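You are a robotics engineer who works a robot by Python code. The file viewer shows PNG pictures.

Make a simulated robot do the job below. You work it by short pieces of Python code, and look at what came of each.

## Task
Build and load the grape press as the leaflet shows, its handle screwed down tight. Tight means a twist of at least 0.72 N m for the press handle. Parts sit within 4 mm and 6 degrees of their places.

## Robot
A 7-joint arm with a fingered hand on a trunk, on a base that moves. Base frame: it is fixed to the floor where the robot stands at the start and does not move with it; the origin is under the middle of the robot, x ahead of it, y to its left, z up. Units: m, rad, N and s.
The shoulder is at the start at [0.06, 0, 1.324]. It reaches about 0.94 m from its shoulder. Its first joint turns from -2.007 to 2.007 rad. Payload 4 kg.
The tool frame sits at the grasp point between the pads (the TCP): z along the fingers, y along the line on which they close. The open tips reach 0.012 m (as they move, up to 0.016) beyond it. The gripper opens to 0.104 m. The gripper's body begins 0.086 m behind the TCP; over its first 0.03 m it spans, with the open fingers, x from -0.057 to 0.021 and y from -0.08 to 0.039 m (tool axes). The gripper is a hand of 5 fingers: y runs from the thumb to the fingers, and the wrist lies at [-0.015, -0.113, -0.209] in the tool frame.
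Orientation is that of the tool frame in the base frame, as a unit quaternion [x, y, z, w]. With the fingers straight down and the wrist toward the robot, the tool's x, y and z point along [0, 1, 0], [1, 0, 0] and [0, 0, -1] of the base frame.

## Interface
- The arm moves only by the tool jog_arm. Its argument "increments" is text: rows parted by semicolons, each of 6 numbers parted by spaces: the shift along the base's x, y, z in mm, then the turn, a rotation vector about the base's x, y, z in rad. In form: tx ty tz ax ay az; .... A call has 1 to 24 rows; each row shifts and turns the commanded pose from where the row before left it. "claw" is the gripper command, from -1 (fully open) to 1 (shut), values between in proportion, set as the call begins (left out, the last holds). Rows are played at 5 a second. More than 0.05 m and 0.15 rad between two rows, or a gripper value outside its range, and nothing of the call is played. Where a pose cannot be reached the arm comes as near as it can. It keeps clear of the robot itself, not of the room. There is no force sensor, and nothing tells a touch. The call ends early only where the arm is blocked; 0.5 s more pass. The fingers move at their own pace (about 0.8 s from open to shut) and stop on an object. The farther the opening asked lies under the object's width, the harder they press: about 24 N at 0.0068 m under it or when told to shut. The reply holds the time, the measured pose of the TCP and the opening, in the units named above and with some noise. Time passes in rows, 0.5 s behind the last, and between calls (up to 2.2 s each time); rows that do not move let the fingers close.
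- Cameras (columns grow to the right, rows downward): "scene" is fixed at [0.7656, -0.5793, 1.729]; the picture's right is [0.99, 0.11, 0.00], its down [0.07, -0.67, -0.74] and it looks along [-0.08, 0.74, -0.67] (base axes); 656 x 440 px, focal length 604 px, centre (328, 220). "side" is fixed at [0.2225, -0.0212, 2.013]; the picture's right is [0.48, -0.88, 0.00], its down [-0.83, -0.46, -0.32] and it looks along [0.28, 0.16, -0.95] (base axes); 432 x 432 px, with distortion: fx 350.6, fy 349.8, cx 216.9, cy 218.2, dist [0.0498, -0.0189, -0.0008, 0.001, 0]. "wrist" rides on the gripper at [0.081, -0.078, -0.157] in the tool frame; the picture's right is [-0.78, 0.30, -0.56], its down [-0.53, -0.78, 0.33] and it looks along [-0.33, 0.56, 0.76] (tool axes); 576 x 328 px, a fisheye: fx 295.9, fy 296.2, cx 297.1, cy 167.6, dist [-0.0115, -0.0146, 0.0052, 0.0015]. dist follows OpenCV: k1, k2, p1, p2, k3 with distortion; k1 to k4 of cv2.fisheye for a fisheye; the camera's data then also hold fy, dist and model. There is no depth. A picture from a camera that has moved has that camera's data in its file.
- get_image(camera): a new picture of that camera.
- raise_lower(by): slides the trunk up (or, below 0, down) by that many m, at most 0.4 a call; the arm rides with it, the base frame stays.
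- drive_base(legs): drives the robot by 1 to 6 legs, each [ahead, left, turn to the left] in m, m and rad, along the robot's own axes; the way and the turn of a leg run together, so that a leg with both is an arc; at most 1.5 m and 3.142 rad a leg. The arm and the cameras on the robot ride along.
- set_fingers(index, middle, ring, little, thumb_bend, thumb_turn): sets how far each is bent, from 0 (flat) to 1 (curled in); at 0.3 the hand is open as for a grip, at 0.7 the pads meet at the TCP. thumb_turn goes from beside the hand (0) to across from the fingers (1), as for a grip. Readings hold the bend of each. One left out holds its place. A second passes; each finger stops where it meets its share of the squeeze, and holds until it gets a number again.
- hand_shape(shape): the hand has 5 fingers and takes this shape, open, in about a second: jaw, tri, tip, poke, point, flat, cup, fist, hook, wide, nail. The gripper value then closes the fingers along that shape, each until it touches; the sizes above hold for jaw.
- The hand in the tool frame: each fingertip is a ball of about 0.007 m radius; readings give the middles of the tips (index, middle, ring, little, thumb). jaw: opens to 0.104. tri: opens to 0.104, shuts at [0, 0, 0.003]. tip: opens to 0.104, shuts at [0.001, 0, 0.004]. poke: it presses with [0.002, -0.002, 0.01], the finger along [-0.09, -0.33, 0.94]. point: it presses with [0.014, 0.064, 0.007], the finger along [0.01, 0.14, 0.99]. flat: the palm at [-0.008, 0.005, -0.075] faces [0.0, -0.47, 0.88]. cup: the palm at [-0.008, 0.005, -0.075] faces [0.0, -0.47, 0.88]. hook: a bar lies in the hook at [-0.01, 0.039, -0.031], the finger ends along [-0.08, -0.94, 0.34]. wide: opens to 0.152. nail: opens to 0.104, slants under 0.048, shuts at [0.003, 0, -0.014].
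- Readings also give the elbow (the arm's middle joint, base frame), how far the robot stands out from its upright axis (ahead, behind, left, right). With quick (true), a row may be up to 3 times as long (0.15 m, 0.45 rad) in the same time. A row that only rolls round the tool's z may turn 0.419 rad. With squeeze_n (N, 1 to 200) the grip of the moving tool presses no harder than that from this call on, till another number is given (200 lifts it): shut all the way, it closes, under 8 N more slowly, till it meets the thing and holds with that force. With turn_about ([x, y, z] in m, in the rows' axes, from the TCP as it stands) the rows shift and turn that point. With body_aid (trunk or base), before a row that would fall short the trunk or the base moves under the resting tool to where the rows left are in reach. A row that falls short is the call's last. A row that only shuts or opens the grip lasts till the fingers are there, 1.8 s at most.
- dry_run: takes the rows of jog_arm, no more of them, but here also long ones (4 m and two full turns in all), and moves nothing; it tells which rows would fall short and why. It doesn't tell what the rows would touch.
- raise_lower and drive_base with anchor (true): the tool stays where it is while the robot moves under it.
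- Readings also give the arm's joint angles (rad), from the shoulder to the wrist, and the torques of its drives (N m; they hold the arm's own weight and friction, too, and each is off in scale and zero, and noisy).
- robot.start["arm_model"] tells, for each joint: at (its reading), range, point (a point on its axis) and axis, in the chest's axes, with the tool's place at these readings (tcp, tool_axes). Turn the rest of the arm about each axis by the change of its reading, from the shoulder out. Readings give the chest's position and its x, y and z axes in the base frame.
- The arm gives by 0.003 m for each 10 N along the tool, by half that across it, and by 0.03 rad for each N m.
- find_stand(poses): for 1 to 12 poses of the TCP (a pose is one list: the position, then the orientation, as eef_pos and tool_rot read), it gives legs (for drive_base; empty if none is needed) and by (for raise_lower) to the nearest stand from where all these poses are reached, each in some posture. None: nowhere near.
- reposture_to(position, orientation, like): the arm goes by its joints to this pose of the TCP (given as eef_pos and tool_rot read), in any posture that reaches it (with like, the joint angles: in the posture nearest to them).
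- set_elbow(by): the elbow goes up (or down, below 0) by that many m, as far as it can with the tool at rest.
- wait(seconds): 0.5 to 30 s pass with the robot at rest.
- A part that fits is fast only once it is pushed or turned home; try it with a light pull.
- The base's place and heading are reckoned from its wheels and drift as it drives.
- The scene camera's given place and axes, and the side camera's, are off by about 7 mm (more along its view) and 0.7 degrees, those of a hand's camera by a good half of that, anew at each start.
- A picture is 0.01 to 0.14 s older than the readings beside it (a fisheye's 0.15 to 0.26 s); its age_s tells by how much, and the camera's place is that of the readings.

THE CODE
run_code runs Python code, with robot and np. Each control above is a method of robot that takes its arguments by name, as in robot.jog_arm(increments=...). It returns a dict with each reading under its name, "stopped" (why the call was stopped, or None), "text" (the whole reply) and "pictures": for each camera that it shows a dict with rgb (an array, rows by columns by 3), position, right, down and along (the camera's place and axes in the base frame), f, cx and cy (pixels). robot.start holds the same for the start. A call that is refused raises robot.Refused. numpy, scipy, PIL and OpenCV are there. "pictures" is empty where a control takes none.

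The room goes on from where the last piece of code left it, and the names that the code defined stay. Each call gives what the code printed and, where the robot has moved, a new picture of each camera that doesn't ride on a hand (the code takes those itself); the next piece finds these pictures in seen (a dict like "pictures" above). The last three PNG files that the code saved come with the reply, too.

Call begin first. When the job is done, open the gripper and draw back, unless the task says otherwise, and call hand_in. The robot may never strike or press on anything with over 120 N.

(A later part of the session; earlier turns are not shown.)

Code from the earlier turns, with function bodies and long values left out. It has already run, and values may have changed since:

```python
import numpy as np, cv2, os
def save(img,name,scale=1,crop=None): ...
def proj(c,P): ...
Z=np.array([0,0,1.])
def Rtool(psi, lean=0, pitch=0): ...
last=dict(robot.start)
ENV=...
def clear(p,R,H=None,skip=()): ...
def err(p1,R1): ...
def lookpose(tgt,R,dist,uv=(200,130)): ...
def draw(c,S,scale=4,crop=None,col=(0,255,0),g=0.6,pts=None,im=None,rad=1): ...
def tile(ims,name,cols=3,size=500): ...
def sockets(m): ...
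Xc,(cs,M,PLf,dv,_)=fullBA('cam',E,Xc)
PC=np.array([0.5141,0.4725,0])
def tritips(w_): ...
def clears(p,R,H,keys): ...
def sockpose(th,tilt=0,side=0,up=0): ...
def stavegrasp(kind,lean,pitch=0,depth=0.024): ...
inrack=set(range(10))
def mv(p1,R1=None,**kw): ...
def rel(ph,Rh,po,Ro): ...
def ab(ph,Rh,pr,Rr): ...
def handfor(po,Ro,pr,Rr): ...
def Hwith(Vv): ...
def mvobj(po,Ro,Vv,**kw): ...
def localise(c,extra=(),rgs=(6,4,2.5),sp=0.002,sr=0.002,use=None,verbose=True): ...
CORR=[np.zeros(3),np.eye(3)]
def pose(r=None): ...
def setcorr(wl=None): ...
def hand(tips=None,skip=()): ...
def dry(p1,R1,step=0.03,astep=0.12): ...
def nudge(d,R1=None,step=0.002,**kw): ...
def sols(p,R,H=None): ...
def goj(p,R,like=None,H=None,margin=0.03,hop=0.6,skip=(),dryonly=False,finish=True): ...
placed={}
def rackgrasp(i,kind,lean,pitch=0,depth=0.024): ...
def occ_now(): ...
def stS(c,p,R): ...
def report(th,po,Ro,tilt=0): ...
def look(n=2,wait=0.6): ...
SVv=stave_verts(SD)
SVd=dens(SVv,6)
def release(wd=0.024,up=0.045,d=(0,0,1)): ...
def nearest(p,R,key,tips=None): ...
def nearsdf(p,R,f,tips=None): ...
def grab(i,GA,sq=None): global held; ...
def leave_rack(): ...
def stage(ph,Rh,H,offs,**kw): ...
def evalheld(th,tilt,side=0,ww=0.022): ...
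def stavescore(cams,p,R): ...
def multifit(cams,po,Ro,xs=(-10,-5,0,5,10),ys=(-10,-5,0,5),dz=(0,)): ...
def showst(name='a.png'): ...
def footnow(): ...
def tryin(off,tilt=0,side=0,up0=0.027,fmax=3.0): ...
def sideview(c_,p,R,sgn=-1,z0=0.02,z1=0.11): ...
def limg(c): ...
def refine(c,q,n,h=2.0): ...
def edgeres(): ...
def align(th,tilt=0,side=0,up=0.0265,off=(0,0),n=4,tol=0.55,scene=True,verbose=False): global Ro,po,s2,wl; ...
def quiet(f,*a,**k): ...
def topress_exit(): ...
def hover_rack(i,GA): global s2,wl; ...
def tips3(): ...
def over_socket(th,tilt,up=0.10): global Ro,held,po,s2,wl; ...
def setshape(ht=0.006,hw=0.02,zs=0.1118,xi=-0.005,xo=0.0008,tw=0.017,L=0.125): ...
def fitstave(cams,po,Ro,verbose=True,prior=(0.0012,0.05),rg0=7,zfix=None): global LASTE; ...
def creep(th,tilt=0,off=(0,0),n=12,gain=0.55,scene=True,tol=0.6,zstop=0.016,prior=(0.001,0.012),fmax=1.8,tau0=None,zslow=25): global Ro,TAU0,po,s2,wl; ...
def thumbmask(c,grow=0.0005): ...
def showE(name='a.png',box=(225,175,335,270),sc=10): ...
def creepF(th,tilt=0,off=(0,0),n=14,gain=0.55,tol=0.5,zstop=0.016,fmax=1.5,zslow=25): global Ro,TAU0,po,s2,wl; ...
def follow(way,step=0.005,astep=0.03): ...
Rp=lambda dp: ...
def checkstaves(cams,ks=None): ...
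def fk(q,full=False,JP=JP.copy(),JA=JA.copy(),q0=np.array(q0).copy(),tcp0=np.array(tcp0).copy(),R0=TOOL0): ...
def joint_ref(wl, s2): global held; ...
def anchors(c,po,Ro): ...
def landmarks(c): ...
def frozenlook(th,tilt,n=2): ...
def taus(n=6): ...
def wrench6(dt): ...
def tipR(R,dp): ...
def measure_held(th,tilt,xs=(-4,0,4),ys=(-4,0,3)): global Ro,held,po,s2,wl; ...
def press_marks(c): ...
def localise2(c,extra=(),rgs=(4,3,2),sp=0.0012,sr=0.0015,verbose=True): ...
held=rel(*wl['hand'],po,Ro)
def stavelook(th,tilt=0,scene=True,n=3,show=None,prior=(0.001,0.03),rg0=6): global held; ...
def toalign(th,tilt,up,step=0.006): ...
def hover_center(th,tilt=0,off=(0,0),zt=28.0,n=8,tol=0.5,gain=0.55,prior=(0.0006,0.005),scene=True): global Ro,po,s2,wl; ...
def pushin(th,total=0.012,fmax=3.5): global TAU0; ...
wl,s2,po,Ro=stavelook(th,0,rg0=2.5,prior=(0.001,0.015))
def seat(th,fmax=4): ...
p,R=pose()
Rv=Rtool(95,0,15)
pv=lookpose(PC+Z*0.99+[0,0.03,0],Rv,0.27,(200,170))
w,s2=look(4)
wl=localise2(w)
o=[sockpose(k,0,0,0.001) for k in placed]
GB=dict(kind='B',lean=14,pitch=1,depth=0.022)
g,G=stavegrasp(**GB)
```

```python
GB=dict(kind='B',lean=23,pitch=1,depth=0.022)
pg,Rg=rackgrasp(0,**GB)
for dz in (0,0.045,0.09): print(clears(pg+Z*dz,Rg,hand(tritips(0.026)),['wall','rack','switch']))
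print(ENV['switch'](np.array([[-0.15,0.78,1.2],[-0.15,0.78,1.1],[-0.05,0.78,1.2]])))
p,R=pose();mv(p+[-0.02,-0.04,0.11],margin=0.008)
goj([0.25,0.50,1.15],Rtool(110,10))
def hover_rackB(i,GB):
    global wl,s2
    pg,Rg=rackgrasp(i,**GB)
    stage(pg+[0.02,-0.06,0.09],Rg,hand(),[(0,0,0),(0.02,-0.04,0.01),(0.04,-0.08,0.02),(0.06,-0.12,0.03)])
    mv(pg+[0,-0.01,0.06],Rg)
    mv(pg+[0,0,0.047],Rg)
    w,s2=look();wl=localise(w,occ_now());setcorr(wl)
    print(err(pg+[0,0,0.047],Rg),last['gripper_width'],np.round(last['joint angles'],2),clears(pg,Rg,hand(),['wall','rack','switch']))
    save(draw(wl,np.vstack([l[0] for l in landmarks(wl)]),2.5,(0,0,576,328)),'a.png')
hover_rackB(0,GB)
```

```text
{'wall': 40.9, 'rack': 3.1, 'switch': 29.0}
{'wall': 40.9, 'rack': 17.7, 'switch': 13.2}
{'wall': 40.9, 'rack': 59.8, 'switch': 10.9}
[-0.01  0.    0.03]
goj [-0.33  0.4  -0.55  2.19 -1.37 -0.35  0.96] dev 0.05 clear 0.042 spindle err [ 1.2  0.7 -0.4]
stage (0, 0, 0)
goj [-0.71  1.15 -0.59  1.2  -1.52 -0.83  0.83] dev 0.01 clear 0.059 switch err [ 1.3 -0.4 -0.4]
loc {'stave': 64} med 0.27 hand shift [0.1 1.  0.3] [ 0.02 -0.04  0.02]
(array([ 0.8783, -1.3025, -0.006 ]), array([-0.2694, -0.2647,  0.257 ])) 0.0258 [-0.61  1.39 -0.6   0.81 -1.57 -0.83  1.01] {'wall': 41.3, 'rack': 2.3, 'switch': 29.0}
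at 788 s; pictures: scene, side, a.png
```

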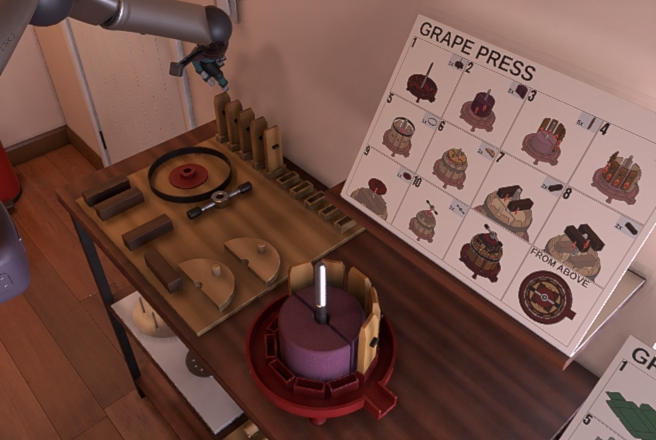

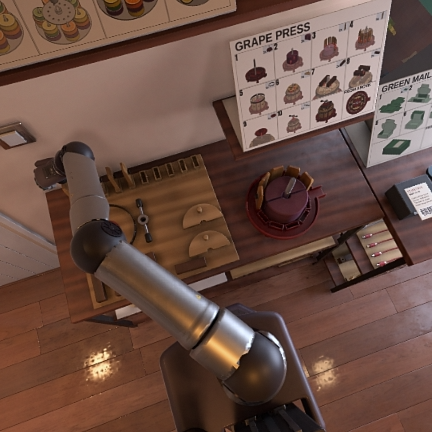

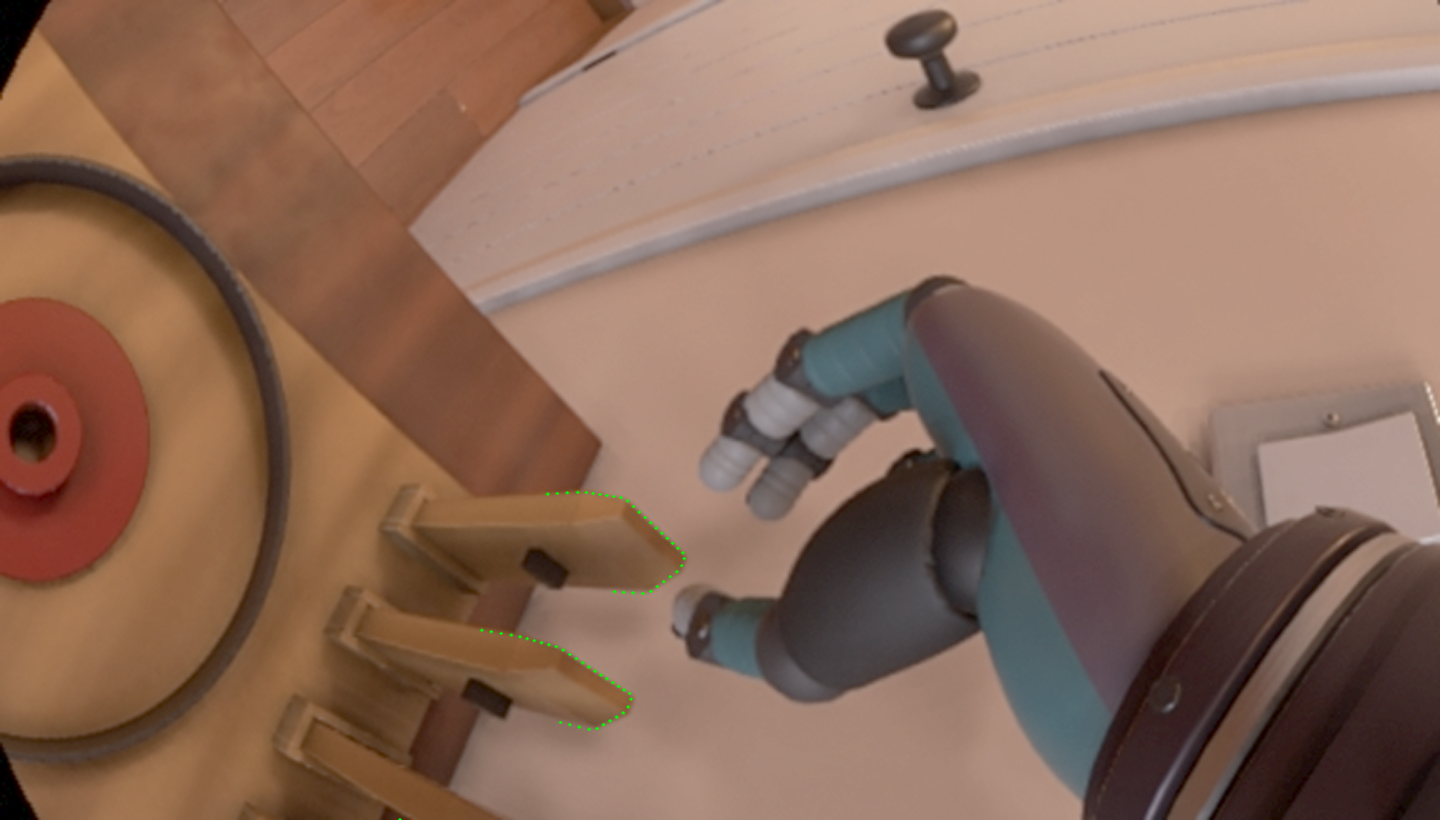

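```python
def leave_rackB():
    setcorr();p,R=pose()
    mv(p+[0.0,-0.05,0.03],H=Hwith(SVd),margin=0.002)
    mv(p+[0.05,-0.14,0.09],H=Hwith(SVd),margin=0.002)
def measure_held(th,tilt,xs=(-4,0,4),ys=(-4,0,4),dz=(0,)):
    global wl,s2,po,Ro,held
    w,s2=look(4);po,Ro=ab(*w['hand'],*held)
    wl=localise2(w,[SVd@Ro.T+po]);setcorr(wl);po,Ro=ab(*wl['hand'],*held)
    res=multifit([wl,s2],po,Ro,xs=xs,ys=ys,dz=dz)
    for sc,p3,R3 in res[:3]: print(round(sc,1),end=' ');report(th,p3,R3,tilt)
    _,po,Ro=res[0];po,Ro=fitstave([wl,s2],po,Ro,prior=(0.002,0.05),rg0=2.5);edgeres();report(th,po,Ro,tilt);held=rel(*wl['hand'],po,Ro);showst();print(tips3())
def showst(name='a.png'):
    c=proj(s2,(po+Ro[:,2]*0.05)[None])[0].astype(int);cw=proj(wl,(po+Ro[:,2]*0.06)[None])[0].astype(int)
    x0=int(np.clip(cw[0]-100,0,376));y0=int(np.clip(cw[1]-100,0,128))
    tile([draw(wl,np.vstack([stS(wl,po,Ro),sockets(M['sock'])]),5,(x0,y0,x0+200,y0+200)),draw(s2,np.vstack([stS(s2,po,Ro)]),7,(c[0]-55,c[1]-55,c[0]+55,c[1]+55))],name,2,750)
def carryB(th):
    po,Ro=sockpose(th,0,0,0.15);ph,Rh=handfor(po,Ro,*held);rad=Ro[:,0]
    for t_ in range(2):
        try:
            stage(ph,Rh,Hwith(SVd),[rad*0.04,rad*0.06+Z*0.03,rad*0.08+Z*0.07,rad*0.03+Z*0.09]);break
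        except RuntimeError as e:
            if t_: raise
            print('via');goj([0.27,0.44,1.2],Rtool(90,15),H=Hwith(SVd))
    mvobj(*sockpose(th,0,0,0.14),SVd)
    mvobj(*sockpose(th,0,0,0.06),SVd,margin=0.002,step=0.015)
grab(0,GB,12);leave_rackB();print(tips3())
th=198
carryB(th);measure_held(th,0)
```

```text
at grasp [-0.8 -1.6 -0.3]
width 0.0073 [[0.0096, 0.0108, 0.0041], [-0.0086, 0.0111, 0.0044], [-0.0001, -0.0105, 0.0028]]
width 0.0073
(0.0075, [[8.2, 9.9, 3.5], [-8.6, 11.1, 4.4], [-0.1, -10.5, 2.8]])
stage [-0.038  -0.0126  0.    ]
goj [-0.37  0.56 -0.61  1.94 -0.64  0.82  1.42] dev 0.01 clear 0.033 staves err [ 0.6  0.3 -1. ]
loc {'sock': (16, 0.11), 'seated': (116, 0.52), 'plate': (7, 0.16), 'rim': (24, 0.25)} hand shift [-1.2  0.2 -0.8]
86.7 foot in socket frame [-0.2  3.6 58.6] ang [0.05 0.75 1.46]
86.7 foot in socket frame [-0.3  3.6 58.6] ang [0.03 0.74 1.47]
86.7 foot in socket frame [-0.2  3.6 58.7] ang [0.04 0.77 1.44]
stave fit [(144, 0.3), (53, 0.27)] [-0.1  0.1 -0.1] [-0.1 -0.   0. ]
{(0, 2): (4, 0.06), (0, 4): (39, -0.13), (3, 2): (15, -0.0), (3, 7): (26, -0.18), (6, 2): (34, 0.0), (8, 4): (8, 0.19), (9, 8): (8, 0.02), (10, 6): (10, -0.01)}
{(0, 4): (11, -0.15), (3, 1): (2, 0.05), (3, 7): (19, -0.23), (5, 1): (19, -0.59), (9, 5): (1, 0.49), (11, 7): (1, 0.74)}
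foot in socket frame [-0.3  3.6 58.5] ang [0.   0.73 1.49]
(0.0075, [[8.2, 9.9, 3.5], [-8.6, 11.1, 4.4], [-0.1, -10.5, 2.8]])
at 810 s; pictures: scene, side, a.png
```

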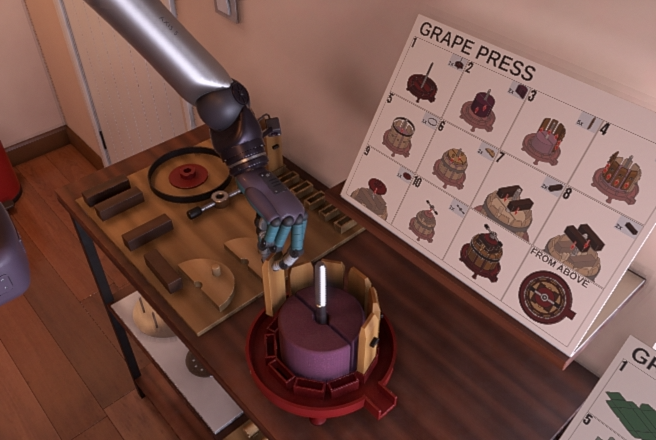

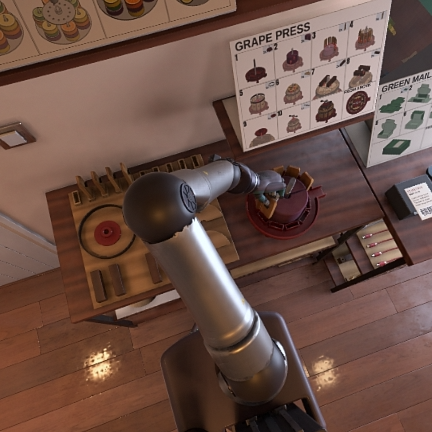

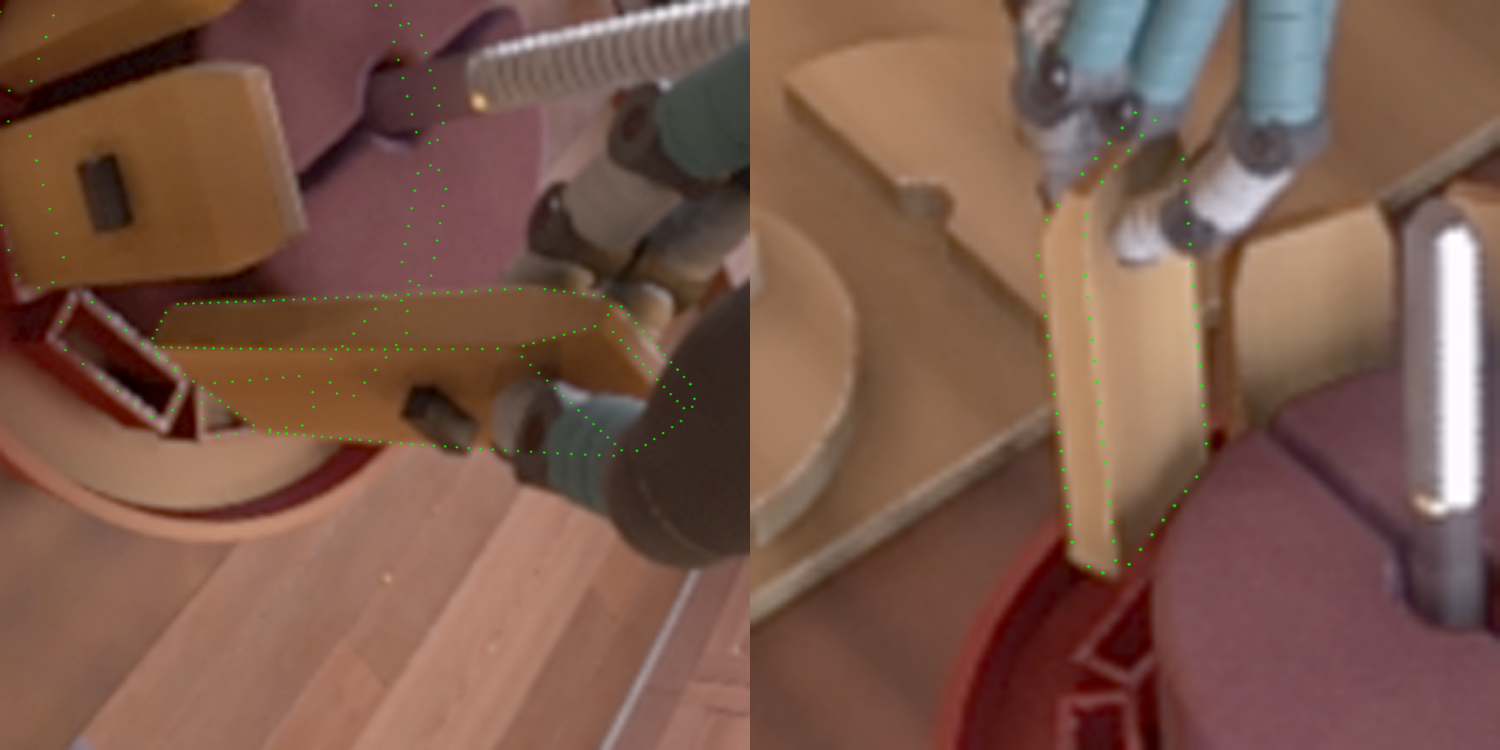

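```python
def insertB(th,tries=3):
    global wl,s2,po,Ro
    toalign(th,0,0.055,0.004);toalign(th,0,0.031)
    for t_ in range(tries):
        wl,s2,po,Ro=stavelook(th,0,rg0=2.5,prior=(0.001,0.012))
        hover_center(th,0,zt=24.5,tol=0.6)
        if pushin(th): break
        nudge([0,0,0.009],step=0.003)
    else: print('NOT IN');showst();return False
    z=seat(th)
    if z>3.5: print('NOT SEATED');wl,s2,po,Ro=stavelook(th,0,rg0=2.5,prior=(0.001,0.012));showst();return False
    release(0.026,0.05);placed[th]=sockpose(th)
    w,s2=look(3);wl=localise2(w);po,Ro=placed[th];showst();return True
print(insertB(th))
```

```text
loc {'sock': (6, 0.12), 'seated': (129, 0.53), 'plate': (5, 0.14), 'rim': (23, 0.08)} hand shift [ 0.3 -0.6  0.5]
stave fit [(145, 0.25), (45, 0.14)] [0.1 0.6 0.2] [-0.1  0.8  0.7]
foot in socket frame [-1.9  2.  30.5] ang [0.29 1.14 0.75]
0 foot [-1.9  2.  30.5] ang [0.3 1.1 0.8]
1 foot [ 0.1  1.7 27.8] ang [0.6 0.6 1. ]
2 foot [-0.1  0.7 27.3] ang [0.8 0.5 1. ]
3 foot [-0.9  0.9 25.3] ang [1.  0.6 1.1]
4 foot [-1.1  1.4 25. ] ang [ 1.   0.9 -0.1]
5 foot [-1.1  0.5 25.6] ang [ 1.1  0.9 -0. ]
6 foot [-0.  -0.3 25. ] ang [ 1.1  1.  -0.2]
[([0.6, -0.9, 23.2], 0.5), ([-0.7, 0.9, 21.4], 1.1), ([0.1, -0.0, 19.1], 0.6), ([0.2, 1.0, 17.5], 0.8), ([-1.5, 2.0, 15.0], 0.4), ([-0.3, 1.0, 13.2], 0.4)]
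[(np.float64(2.3), [-0.2, -0.3, 0.8]), (np.float64(5.4), [0.4, -0.1, 0.1]), (np.float64(4.8), [0.4, 0.3, 0.2]), (np.float64(9.5), [-0.1, -0.1, 0.7]), (np.float64(11.5), [-0.1, -0.2, 0.7]), (np.float64(13.4), [1.0, -0.3, 1.4]), (np.float64(13.5), [-0.6, -0.8, 6.8])]
floor at [ 1.1  1.4 -0.3] {'spindle': 28.5, 'staves': 9.4, 'cakeA': 10.7}
loc {'sock': (2, 0.08), 'seated': (171, 0.42), 'plate': (6, 0.19), 'rim': (28, 0.3)} hand shift [ 1.1  0.6 -0.2]
True
at 832 s; pictures: scene, side, a.png
```

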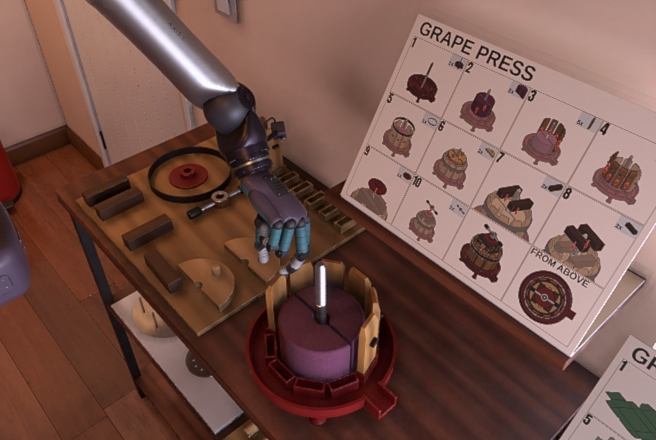

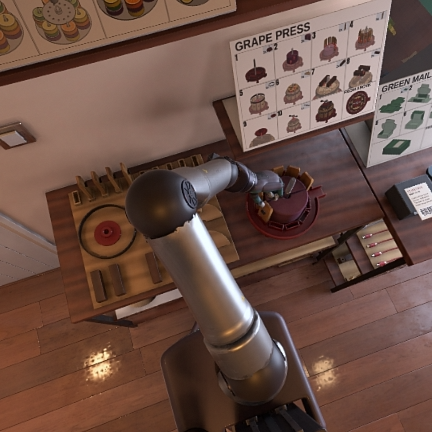

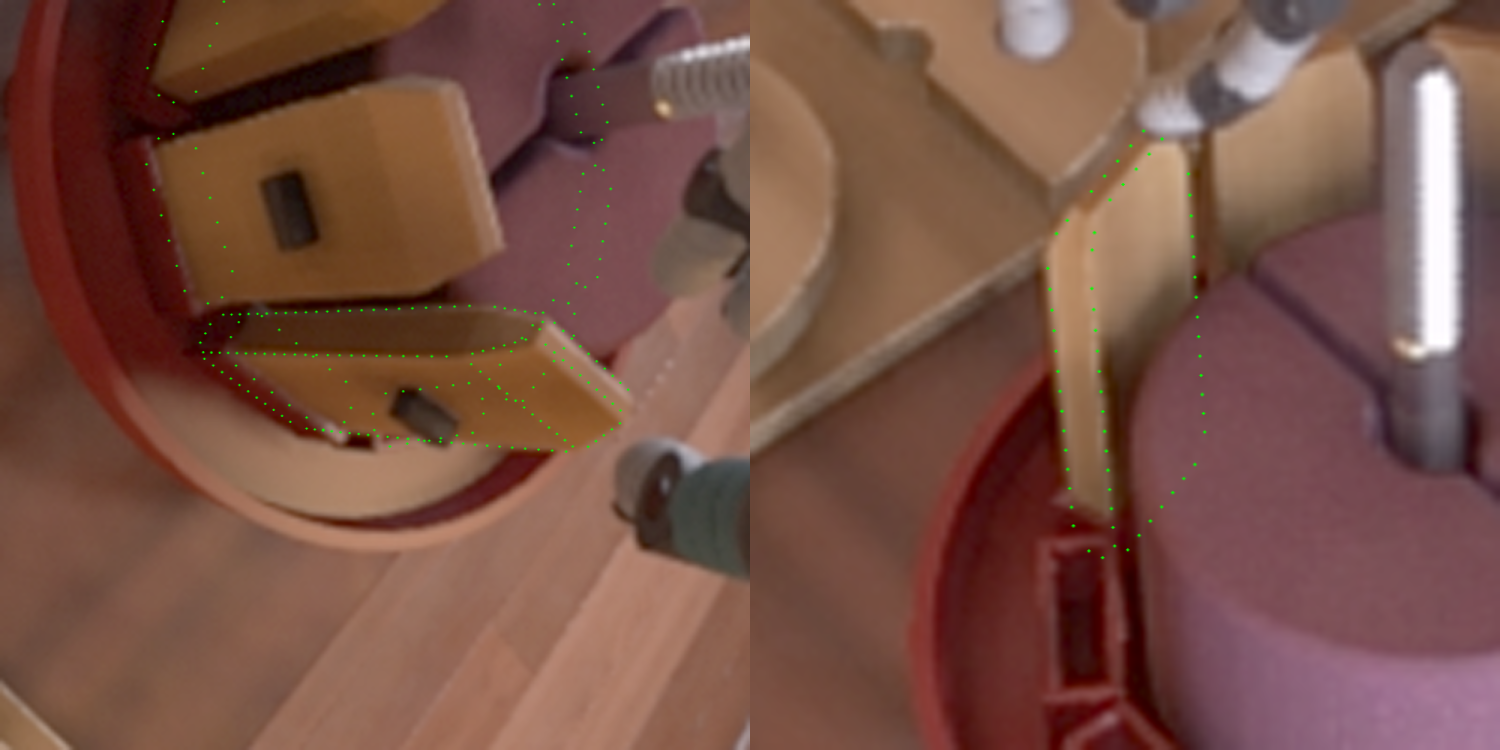

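```python
def leave_pressB(th):
    setcorr();p,R=pose();rad=sockpose(th)[1][:,0]
    mv(p+rad*0.03+Z*0.10,margin=0.004)
def fetchB(i,th):
    try: hover_rackB(i,GB)
    except RuntimeError as e:
        print('via',e);goj([0.25,0.50,1.17],Rtool(110,10));hover_rackB(i,GB)
    assert np.linalg.norm(CORR[0])<0.004
    grab(i,GB,12);assert 0.004<last['gripper_width']<0.011
    leave_rackB();carryB(th);measure_held(th,0)
leave_pressB(198);th=234;fetchB(1,th)
```

```text
stage (0, 0, 0)
goj [-0.25  1.03  0.09  1.29 -2.07 -0.53  0.83] dev 0.01 clear 0.028 leaflet err [ 1.3 -0.6  0.2]
loc {'stave': 65} med 0.31 hand shift [ 0.5 -0.1  1. ] [ 0.01 -0.03  0.02]
(array([-0.8581, -1.2435, -2.656 ]), array([-0.4058,  0.0729,  0.385 ])) 0.0257 [-0.3   1.26  0.01  0.93 -2.14 -0.61  0.98] {'wall': 42.0, 'rack': 2.1, 'switch': 29.7}
at grasp [-0.9 -0.5 -0.1]
width 0.008 [[0.0078, 0.0123, 0.0043], [-0.0089, 0.0111, 0.0033], [-0.0002, -0.0103, 0.0034]]
width 0.008
stage [-0.035  -0.0487  0.03  ]
Traceback (most recent call last):
  File "code167", line 10, in fetchB
    leave_rackB();carryB(th);measure_held(th,0)
                  ~~~~~~^^^^
  File "code165", line 20, in carryB
    stage(ph,Rh,Hwith(SVd),[rad*0.04,rad*0.06+Z*0.03,rad*0.08+Z*0.07,rad*0.03+Z*0.09]);break
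    ~~~~~^^^^^^^^^^^^^^^^^^^^^^^^^^^^^^^^^^^^^^^^^^^^^^^^^^^^^^^^^^^^^^^^^^^^^^^^^^^^^
  File "code95", line 6, in stage
    print('stage',o);return goj(ph+np.array(o),Rh,H=H,**kw)
                            ~~~^^^^^^^^^^^^^^^^^^^^^^^^^^^^
  File "code70", line 40, in goj
    r=upd(robot.reposture_to(position=[float(x) for x in W(pt)],orientation=[float(x) for x in Rot.from_matrix(RT.T@Rt).as_quat()],like=[float(x) for x in qt]))
          ~~~~~~~~~~~~~~~~~~^^^^^^^^^^^^^^^^^^^^^^^^^^^^^^^^^^^^^^^^^^^^^^^^^^^^^^^^^^^^^^^^^^^^^^^^^^^^^^^^^^^^^^^^^^^^^^^^^^^^^^^^^^^^^^^^^^^^^^^^^^^^^^^^^^^
Refused: it found no way there; nothing moved
at 855 s; pictures: scene, side, a.png
```

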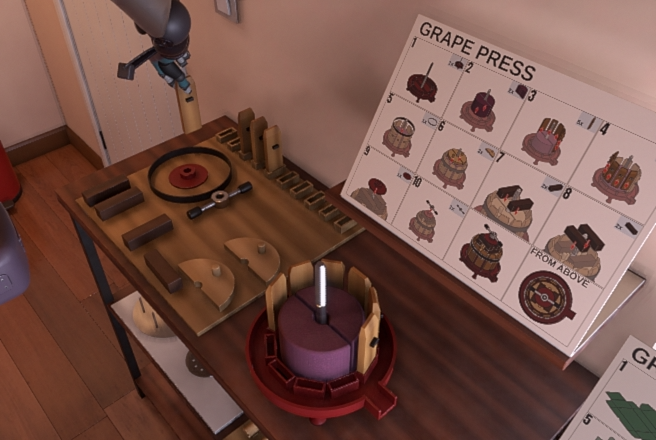

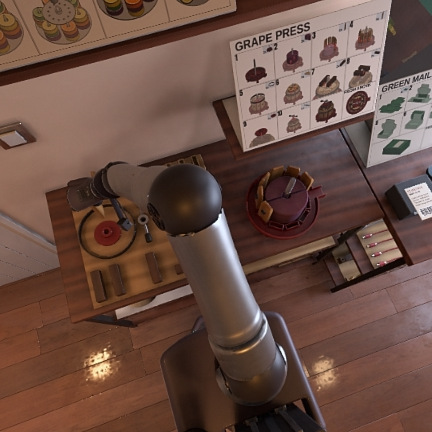

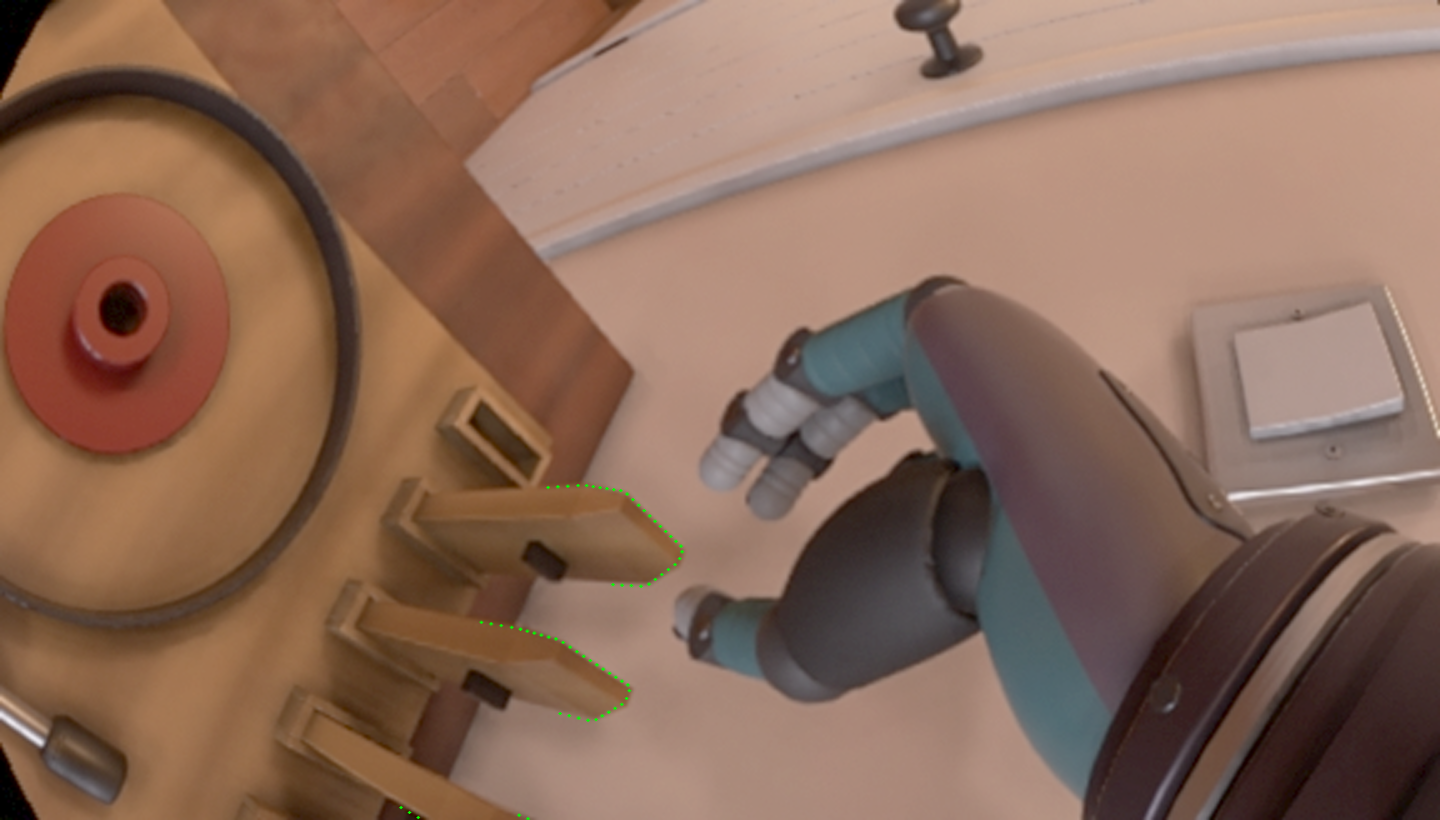

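```python
print(np.round(last['joint angles'],2),tips3())
VIB=(np.array([0.20,0.53,1.19]),Rtool(120,20))
def tryall(fs):
    for f in fs:
        try: return f()
        except (RuntimeError,robot.Refused) as e: print('no:',str(e)[:120])
    raise RuntimeError('all failed')
print(goj(*VIB,H=Hwith(SVd),dryonly=True),dry(*VIB))
tryall([lambda:goj(*VIB,H=Hwith(SVd)),lambda:mv(*VIB,H=Hwith(SVd))])
carryB(th);measure_held(th,0)
```

```text
[-0.12  0.78  0.25  1.67 -1.98 -0.41  0.65] (0.0083, [[7.8, 12.3, 4.3], [-8.3, 11.0, 4.7], [-0.4, -10.9, 3.1]])
(array([-0.8836,  0.483 , -1.    ,  2.1337, -1.4381, -0.3998,  1.0511]), np.float64(0.4614552027540923), (np.float64(0.07852857538245261), 'low')) (True, 'every row is in reach\n')
goj [-0.84  0.45 -0.94  2.13 -1.47 -0.36  1.06] dev 0.06 clear 0.079 low err [-0.3 -0.9  1.4]
stage [-0.0233 -0.0325  0.    ]
goj [ 0.13  0.23 -0.28  2.36 -1.71  0.4   1.7 ] dev 0.03 clear 0.033 staves err [-1.8  0.9  1.2]
loc {'sock': (15, 0.1), 'plate': (14, 0.21), 'seated': (134, 0.64), 'shelf': (24, 0.21), 'rim': (28, 0.2)} hand shift [-0.2 -0.2 -0.9]
83.3 foot in socket frame [-1.9  3.1 60.8] ang [-0.57  2.32 -0.33]
83.1 foot in socket frame [-1.9  3.1 60.7] ang [-0.6   2.3  -0.32]
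83.0 foot in socket frame [-1.9  3.1 60.7] ang [-0.61  2.3  -0.33]
stave fit [(148, 0.32), (40, 0.33)] [-0.2  0.3 -0.2] [-0.1 -0.1 -0.1]
{(0, 2): (5, 0.13), (0, 4): (38, 0.19), (3, 2): (15, -0.12), (3, 7): (26, -0.16), (6, 2): (37, 0.09), (6, 7): (1, 2.12), (8, 4): (8, -0.18), (9, 8): (8, 0.12), (10, 6): (10, 0.06)}
{(0, 1): (8, -0.74), (0, 4): (10, 0.13), (3, 1): (3, 0.38), (3, 7): (18, -0.2), (6, 7): (1, 1.17)}
foot in socket frame [-2.   3.2 60.5] ang [-0.71  2.23 -0.41]
(0.0061, [[8.2, 10.9, 4.7], [-8.0, 10.5, 4.2], [0.0, -10.8, 3.2]])
at 866 s; pictures: scene, side, a.png
```

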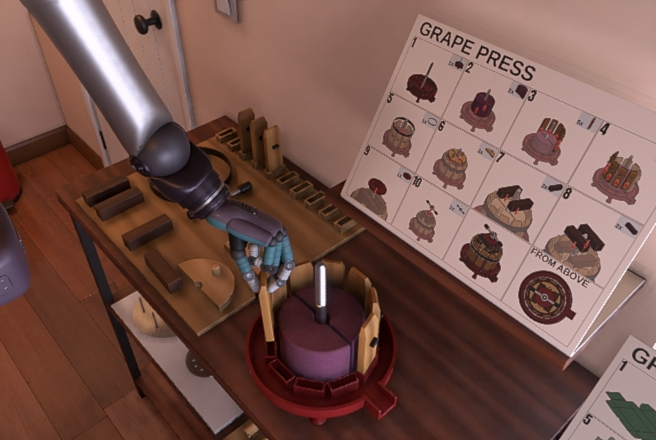

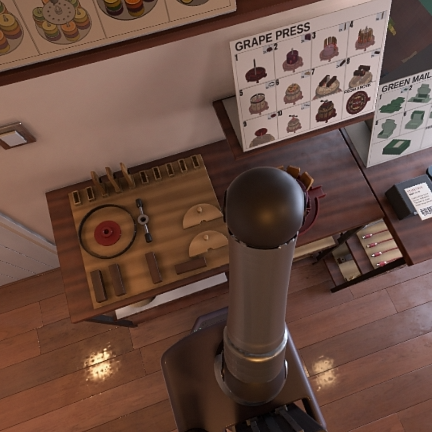

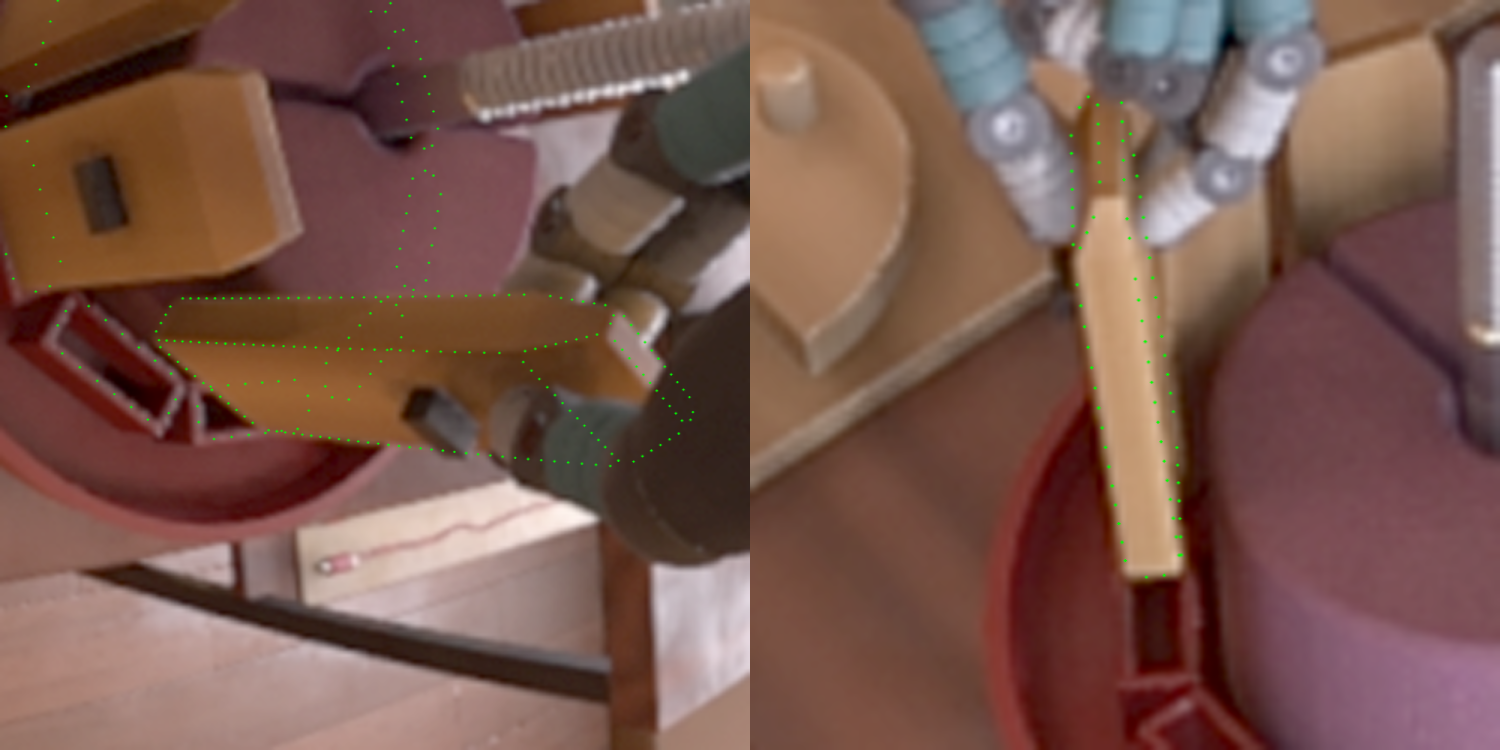

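```python
print(dry(*handfor(*sockpose(th),*held)))
print(insertB(th))
```

```text
(True, 'every row is in reach\n')
loc {'sock': (8, 0.32), 'plate': (15, 0.31), 'seated': (135, 0.64), 'shelf': (22, 0.2), 'rim': (30, 0.24)} hand shift [0.5 0.2 0.5]
stave fit [(146, 0.23), (41, 0.29)] [ 0.1 -0.1 -0. ] [-0.1 -0.  -0.1]
foot in socket frame [-0.2  1.5 31.4] ang [-0.22  0.16 -0.18]
0 foot [-0.2  1.5 31.4] ang [-0.2  0.2 -0.2]
1 foot [-0.3  0.6 30.4] ang [-0.1  0.4 -0.4]
2 foot [-0.1  0.9 28.7] ang [-0.   0.5 -0.6]
3 foot [-0.2  0.3 26.5] ang [ 0.1  0.5 -0.5]
4 foot [-0.7  3.  26.5] ang [ 1.   0.6 -1.7]
5 foot [ 0.2  1.3 27.3] ang [0.9 0.2 0.2]
6 foot [ 0.5 -0.1 24.9] ang [ 1.  -0.4  3.2]
7 foot [ 1.  -0.3 25.7] ang [-0.1 -0.2 -0.3]
[([0.7, -1.6, 22.1], -1.3), ([1.5, -0.9, 23.4], 1.1), ([-0.6, -1.2, 20.0], -0.0), ([0.4, -0.6, 17.2], 1.2), ([-0.1, -0.2, 14.6], 0.4), ([0.7, -0.6, 15.0], 1.1)]
[(np.float64(3.6), [-0.4, -0.2, 0.5]), (np.float64(7.0), [-0.1, -0.0, -0.1]), (np.float64(9.0), [0.0, 0.1, -0.3]), (np.float64(12.1), [1.1, 0.7, -1.6]), (np.float64(13.9), [2.2, 1.5, -3.5]), (np.float64(15.8), [0.7, 0.6, -0.4]), (np.float64(16.3), [0.1, 0.7, 3.9])]
floor at [ 1.3 -0.8 -1.3] {'spindle': 24.8, 'staves': 10.1, 'cakeA': 8.9}
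loc {'sock': (2, 0.11), 'plate': (18, 0.21), 'seated': (177, 0.59), 'shelf': (23, 0.21), 'rim': (31, 0.29)} hand shift [ 0.  -0.5 -0.1]
True
at 893 s; pictures: scene, side, a.png
```

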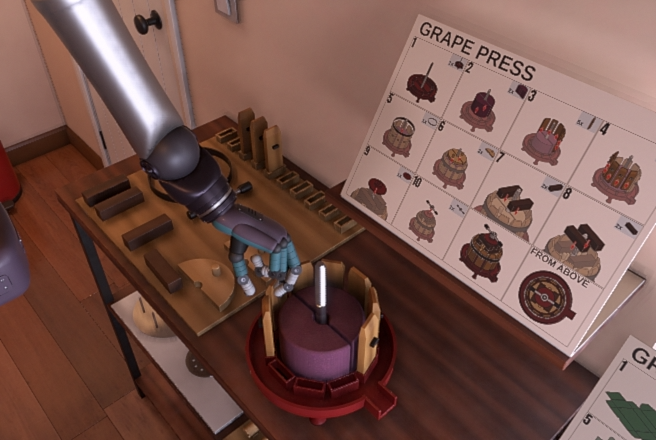

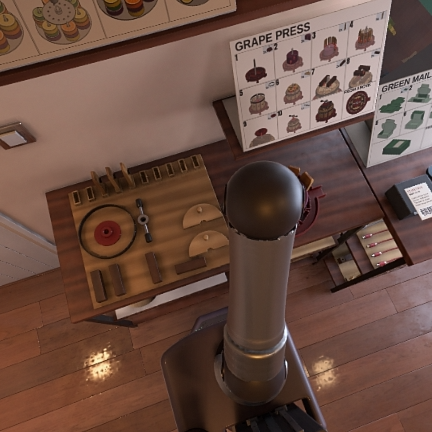

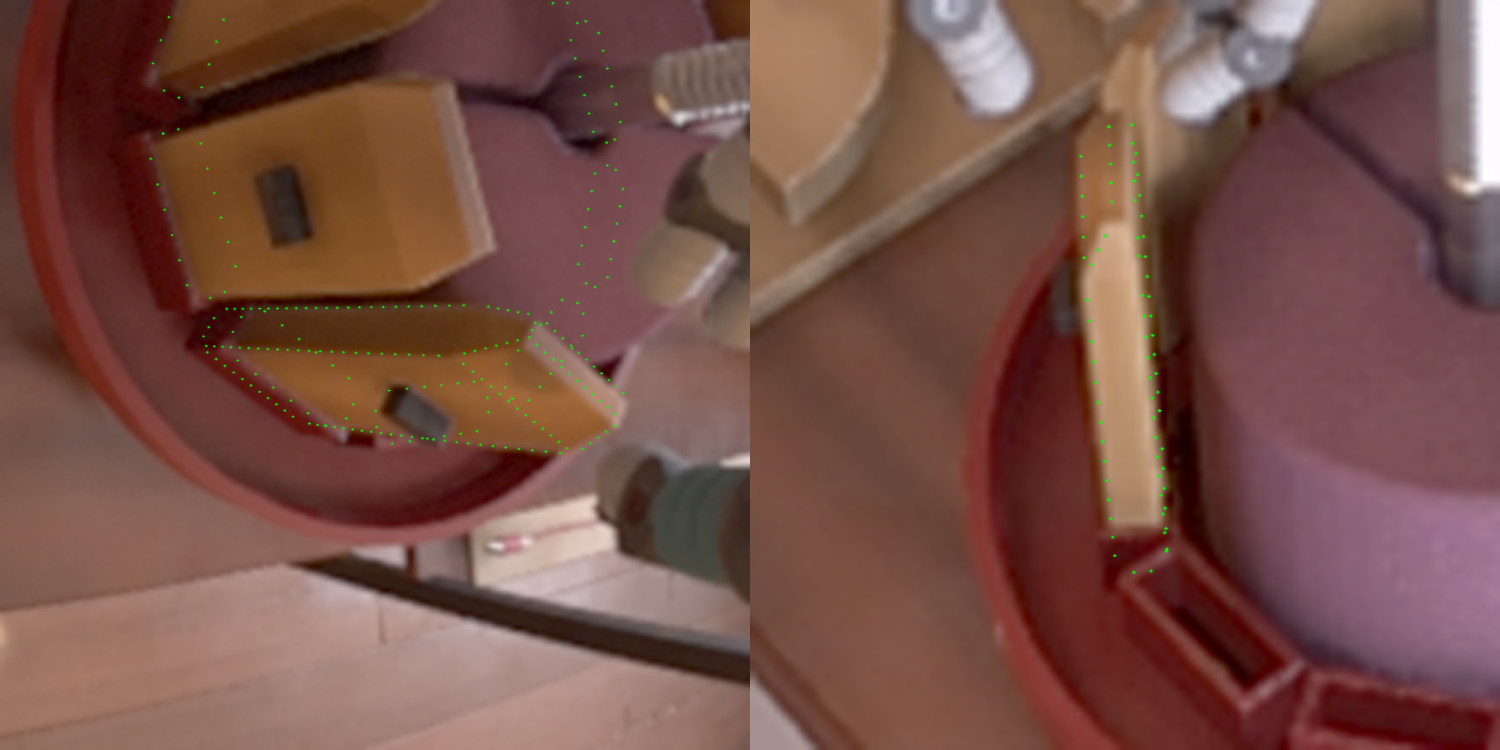

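```python
def fetchB(i,th):
    tryall([lambda:goj(*VIB),lambda:mv(*VIB)])
    hover_rackB(i,GB)
    assert np.linalg.norm(CORR[0])<0.004
    grab(i,GB,12);assert 0.004<last['gripper_width']<0.011
    leave_rackB();tryall([lambda:goj(*VIB,H=Hwith(SVd)),lambda:mv(*VIB,H=Hwith(SVd))])
    carryB(th);measure_held(th,0);print(dry(*handfor(*sockpose(th),*held)))
leave_pressB(234);th=270;fetchB(2,th)
```

```text
goj [-0.86  0.46 -0.96  2.14 -1.43 -0.37  1.03] dev 0.04 clear 0.084 spindle err [ 2.  -0.1  2.4]
stage (0, 0, 0)
goj [-0.76  1.26 -0.97  1.34 -1.22 -1.17  0.69] dev 0.03 clear 0.072 rack err [ 0.  -2.   0.6]
loc {'stave': 65} med 0.31 hand shift [0.2 0.8 1. ] [ 0.02 -0.03  0.02]
(array([-0.3237, -0.9117, -0.2642]), array([0.0729, 0.017 , 0.1167])) 0.0265 [-0.63  1.43 -0.93  1.   -1.23 -1.09  0.83] {'wall': 41.8, 'rack': 2.6, 'switch': 35.1}
at grasp [0.3 0.4 0.9]
width 0.0065 [[0.009, 0.0075, 0.0042], [-0.0075, 0.0082, 0.0038], [-0.0004, -0.0138, 0.0037]]
width 0.0065
goj [-0.86  0.47 -0.97  2.14 -1.44 -0.39  1.04] dev 0.03 clear 0.09 low err [-2.5  0.3  2.8]
stage [ 0.0003 -0.06    0.03  ]
goj [ 0.42  0.16 -0.62  2.32 -1.56 -0.46  0.58] dev 0.03 clear 0.04 staves err [0.1 0.2 1.7]
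loc {'sock': (15, 0.14), 'plate': (16, 0.12), 'seated': (131, 0.5), 'shelf': (14, 0.14), 'rim': (31, 0.07)} hand shift [ 1.1 -1.1  1.1]
108.6 foot in socket frame [-0.7  3.2 60.4] ang [-1.53  0.36  1.29]
108.6 foot in socket frame [-0.7  3.3 60.4] ang [-1.52  0.37  1.27]
108.6 foot in socket frame [-0.7  3.3 60.4] ang [-1.51  0.36  1.3 ]
stave fit [(147, 0.22), (67, 0.14)] [-0.  -0.  -0.2] [ 0. -0.  0.]
{(0, 2): (5, -0.3), (0, 4): (40, 0.21), (3, 2): (12, -0.07), (3, 7): (26, -0.16), (6, 2): (40, 0.14), (6, 7): (1, 2.18), (8, 4): (8, 0.16), (9, 8): (5, 0.82), (10, 6): (10, 0.9)}
{(3, 1): (3, 0.05), (3, 2): (9, -0.29), (3, 7): (18, 0.08), (5, 1): (18, 0.04), (6, 2): (11, 0.62), (6, 7): (2, 0.18), (9, 5): (2, 0.18), (10, 6): (2, 0.34), (11, 7): (2, -0.3)}
foot in socket frame [-0.7  3.3 60.2] ang [-1.49  0.34  1.31]
(0.0063, [[8.4, 7.9, 4.3], [-8.6, 8.0, 4.1], [-0.6, -13.8, 2.9]])
(True, 'every row is in reach\n')
at 930 s; pictures: scene, side, a.png
```

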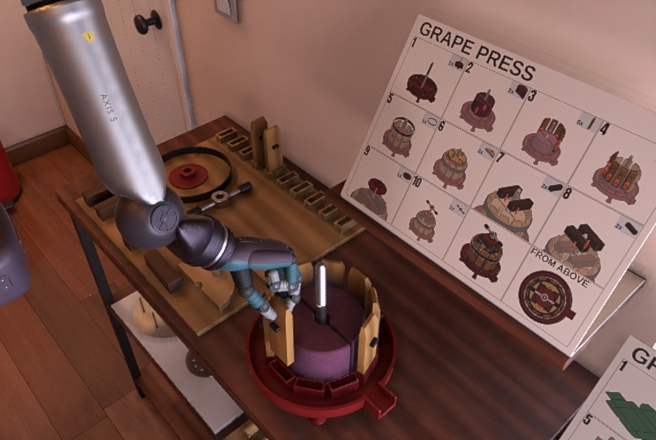

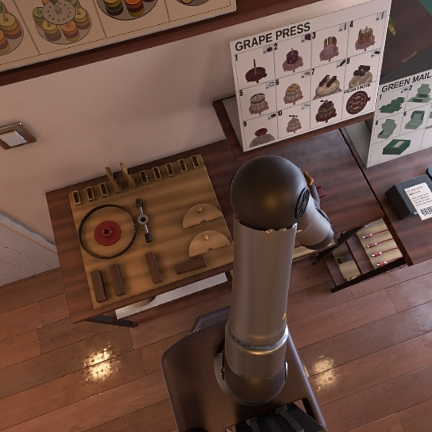

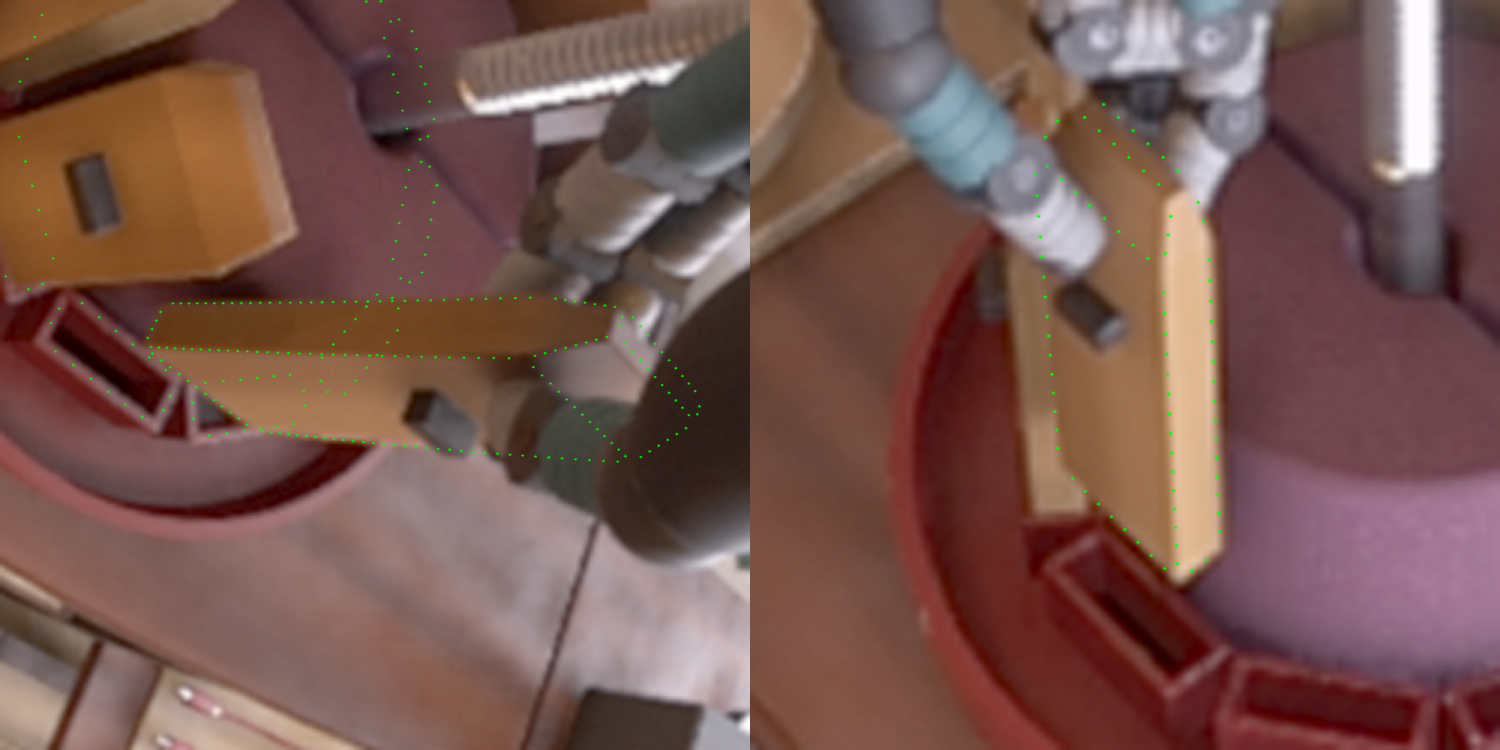

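```python
ok_=insertB(th);print(ok_)
if ok_:
    showst('b.png');leave_pressB(270);th=306;fetchB(3,th)
```

```text
loc {'sock': (8, 0.12), 'plate': (9, 0.14), 'seated': (124, 0.58), 'shelf': (13, 0.36), 'rim': (29, 0.18)} hand shift [-0.8 -0.3  1.3]
stave fit [(142, 0.31), (62, 0.1)] [-0.1 -0.2 -0. ] [ 0.8  1.  -1.6]
foot in socket frame [-2.6  0.9 32. ] ang [ 0.48  1.13 -1.73]
0 foot [-2.6  0.9 32. ] ang [ 0.5  1.1 -1.7]
1 foot [ 1.4 -0.5 31.2] ang [-0.2 -0.5  0.8]
2 foot [ 0.1 -0.4 29.1] ang [-0.2 -0.7  0.8]
3 foot [ 0.5 -0.3 27.5] ang [-0.3 -0.6  0.9]
4 foot [-0.5 -0.3 25.9] ang [-0.4 -0.7  1. ]
5 foot [-0.2  0.2 25.7] ang [-0.2 -0.7  1. ]
[([0.5, -0.6, 23.1], 0.9), ([0.3, -0.5, 22.4], 1.5), ([-1.5, 0.1, 19.3], 1.6), ([-1.8, -0.4, 17.6], 0.8), ([-0.1, -2.5, 15.1], 0.7), ([0.4, -1.6, 15.3], 0.3)]
[(np.float64(3.9), [0.6, 1.1, -1.5]), (np.float64(7.0), [0.1, 0.3, -0.3]), (np.float64(9.3), [0.0, 0.2, -0.4]), (np.float64(12.4), [0.7, 0.4, -0.9]), (np.float64(15.1), [1.3, 1.1, -1.1]), (np.float64(14.5), [0.5, -0.1, 4.9])]
floor at [ 1.  -1.1  0.9] {'spindle': 24.5, 'staves': 7.7, 'cakeA': 7.5}
loc {'sock': (2, 0.61), 'plate': (11, 0.59), 'seated': (175, 0.53), 'shelf': (13, 0.05), 'rim': (31, 0.18)} hand shift [0.6 0.6 0.1]
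True
goj [-0.86  0.45 -0.95  2.13 -1.47 -0.35  1.08] dev 0.05 clear 0.066 spindle err [ 3.4 -1.8 -0.1]
stage (0, 0, 0)
goj [-0.69  1.24 -0.96  1.39 -1.24 -1.22  0.6 ] dev 0.05 clear 0.071 rack err [1.8 1.2 1.5]
loc {'stave': 61} med 0.31 hand shift [1.2 0.1 1.3] [ 0.02 -0.02  0.02]
(array([-0.4343,  1.4816, -0.7953]), array([ 0.0581,  0.0789, -0.1301])) 0.0272 [-0.58  1.41 -0.94  1.06 -1.22 -1.16  0.74] {'wall': 41.1, 'rack': 2.3, 'switch': 67.9}
at grasp [ 1.3 -0.  -2.2]
width 0.0092 [[0.0098, 0.0112, 0.0039], [-0.0086, 0.0109, 0.0036], [0.0007, -0.0103, 0.0035]]
width 0.0092
goj [-0.85  0.45 -0.96  2.13 -1.47 -0.37  1.06] dev 0.04 clear 0.089 low err [-1.5 -0.6 -2. ]
via
goj [-0.32  0.07 -0.39  2.36 -1.26  0.16  1.07] dev 0.14 clear 0.117 body err [-0.9  3.4 -0.2]
stage [ 0.0178 -0.0242  0.09  ]
goj [ 0.64  0.42 -0.63  1.8  -2.   -1.16  0.58] dev 0.03 clear 0.034 spindle err [-1.1 -0.4 -0.1]
loc {'sock': (14, 0.15), 'plate': (7, 0.43), 'seated': (126, 0.38), 'shelf': (7, 0.35), 'rim': (21, 0.32)} hand shift [ 1.1 -0.6 -0.4]
104.1 foot in socket frame [ 0.1  2.2 58.5] ang [0.75 1.53 1.06]
104.1 foot in socket frame [ 0.1  2.2 58.5] ang [0.76 1.53 1.06]
104.1 foot in socket frame [ 0.1  2.2 58.5] ang [0.74 1.52 1.06]
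stave fit [(144, 0.14), (50, 0.21)] [-0.  0. -0.] [-0. -0.  0.]
{(0, 2): (5, 0.09), (0, 4): (37, 0.02), (3, 2): (15, -0.06), (3, 7): (26, 0.06), (6, 2): (37, -0.07), (6, 7): (1, 1.02), (8, 4): (8, 0.01), (9, 8): (8, 0.32), (10, 6): (7, 0.48)}
{(3, 1): (2, 0.53), (3, 2): (10, -0.02), (5, 1): (18, -0.29), (6, 2): (15, 0.11), (6, 7): (1, -0.25), (9, 5): (2, 0.4), (11, 7): (2, -1.27)}
foot in socket frame [ 0.1  2.2 58.5] ang [0.73 1.52 1.06]
(0.0078, [[9.2, 10.2, 4.0], [-9.6, 9.9, 2.9], [-1.3, -11.6, 3.2]])
(True, 'every row is in reach\n')
at 993 s; pictures: scene, side, b.png, a.png
```

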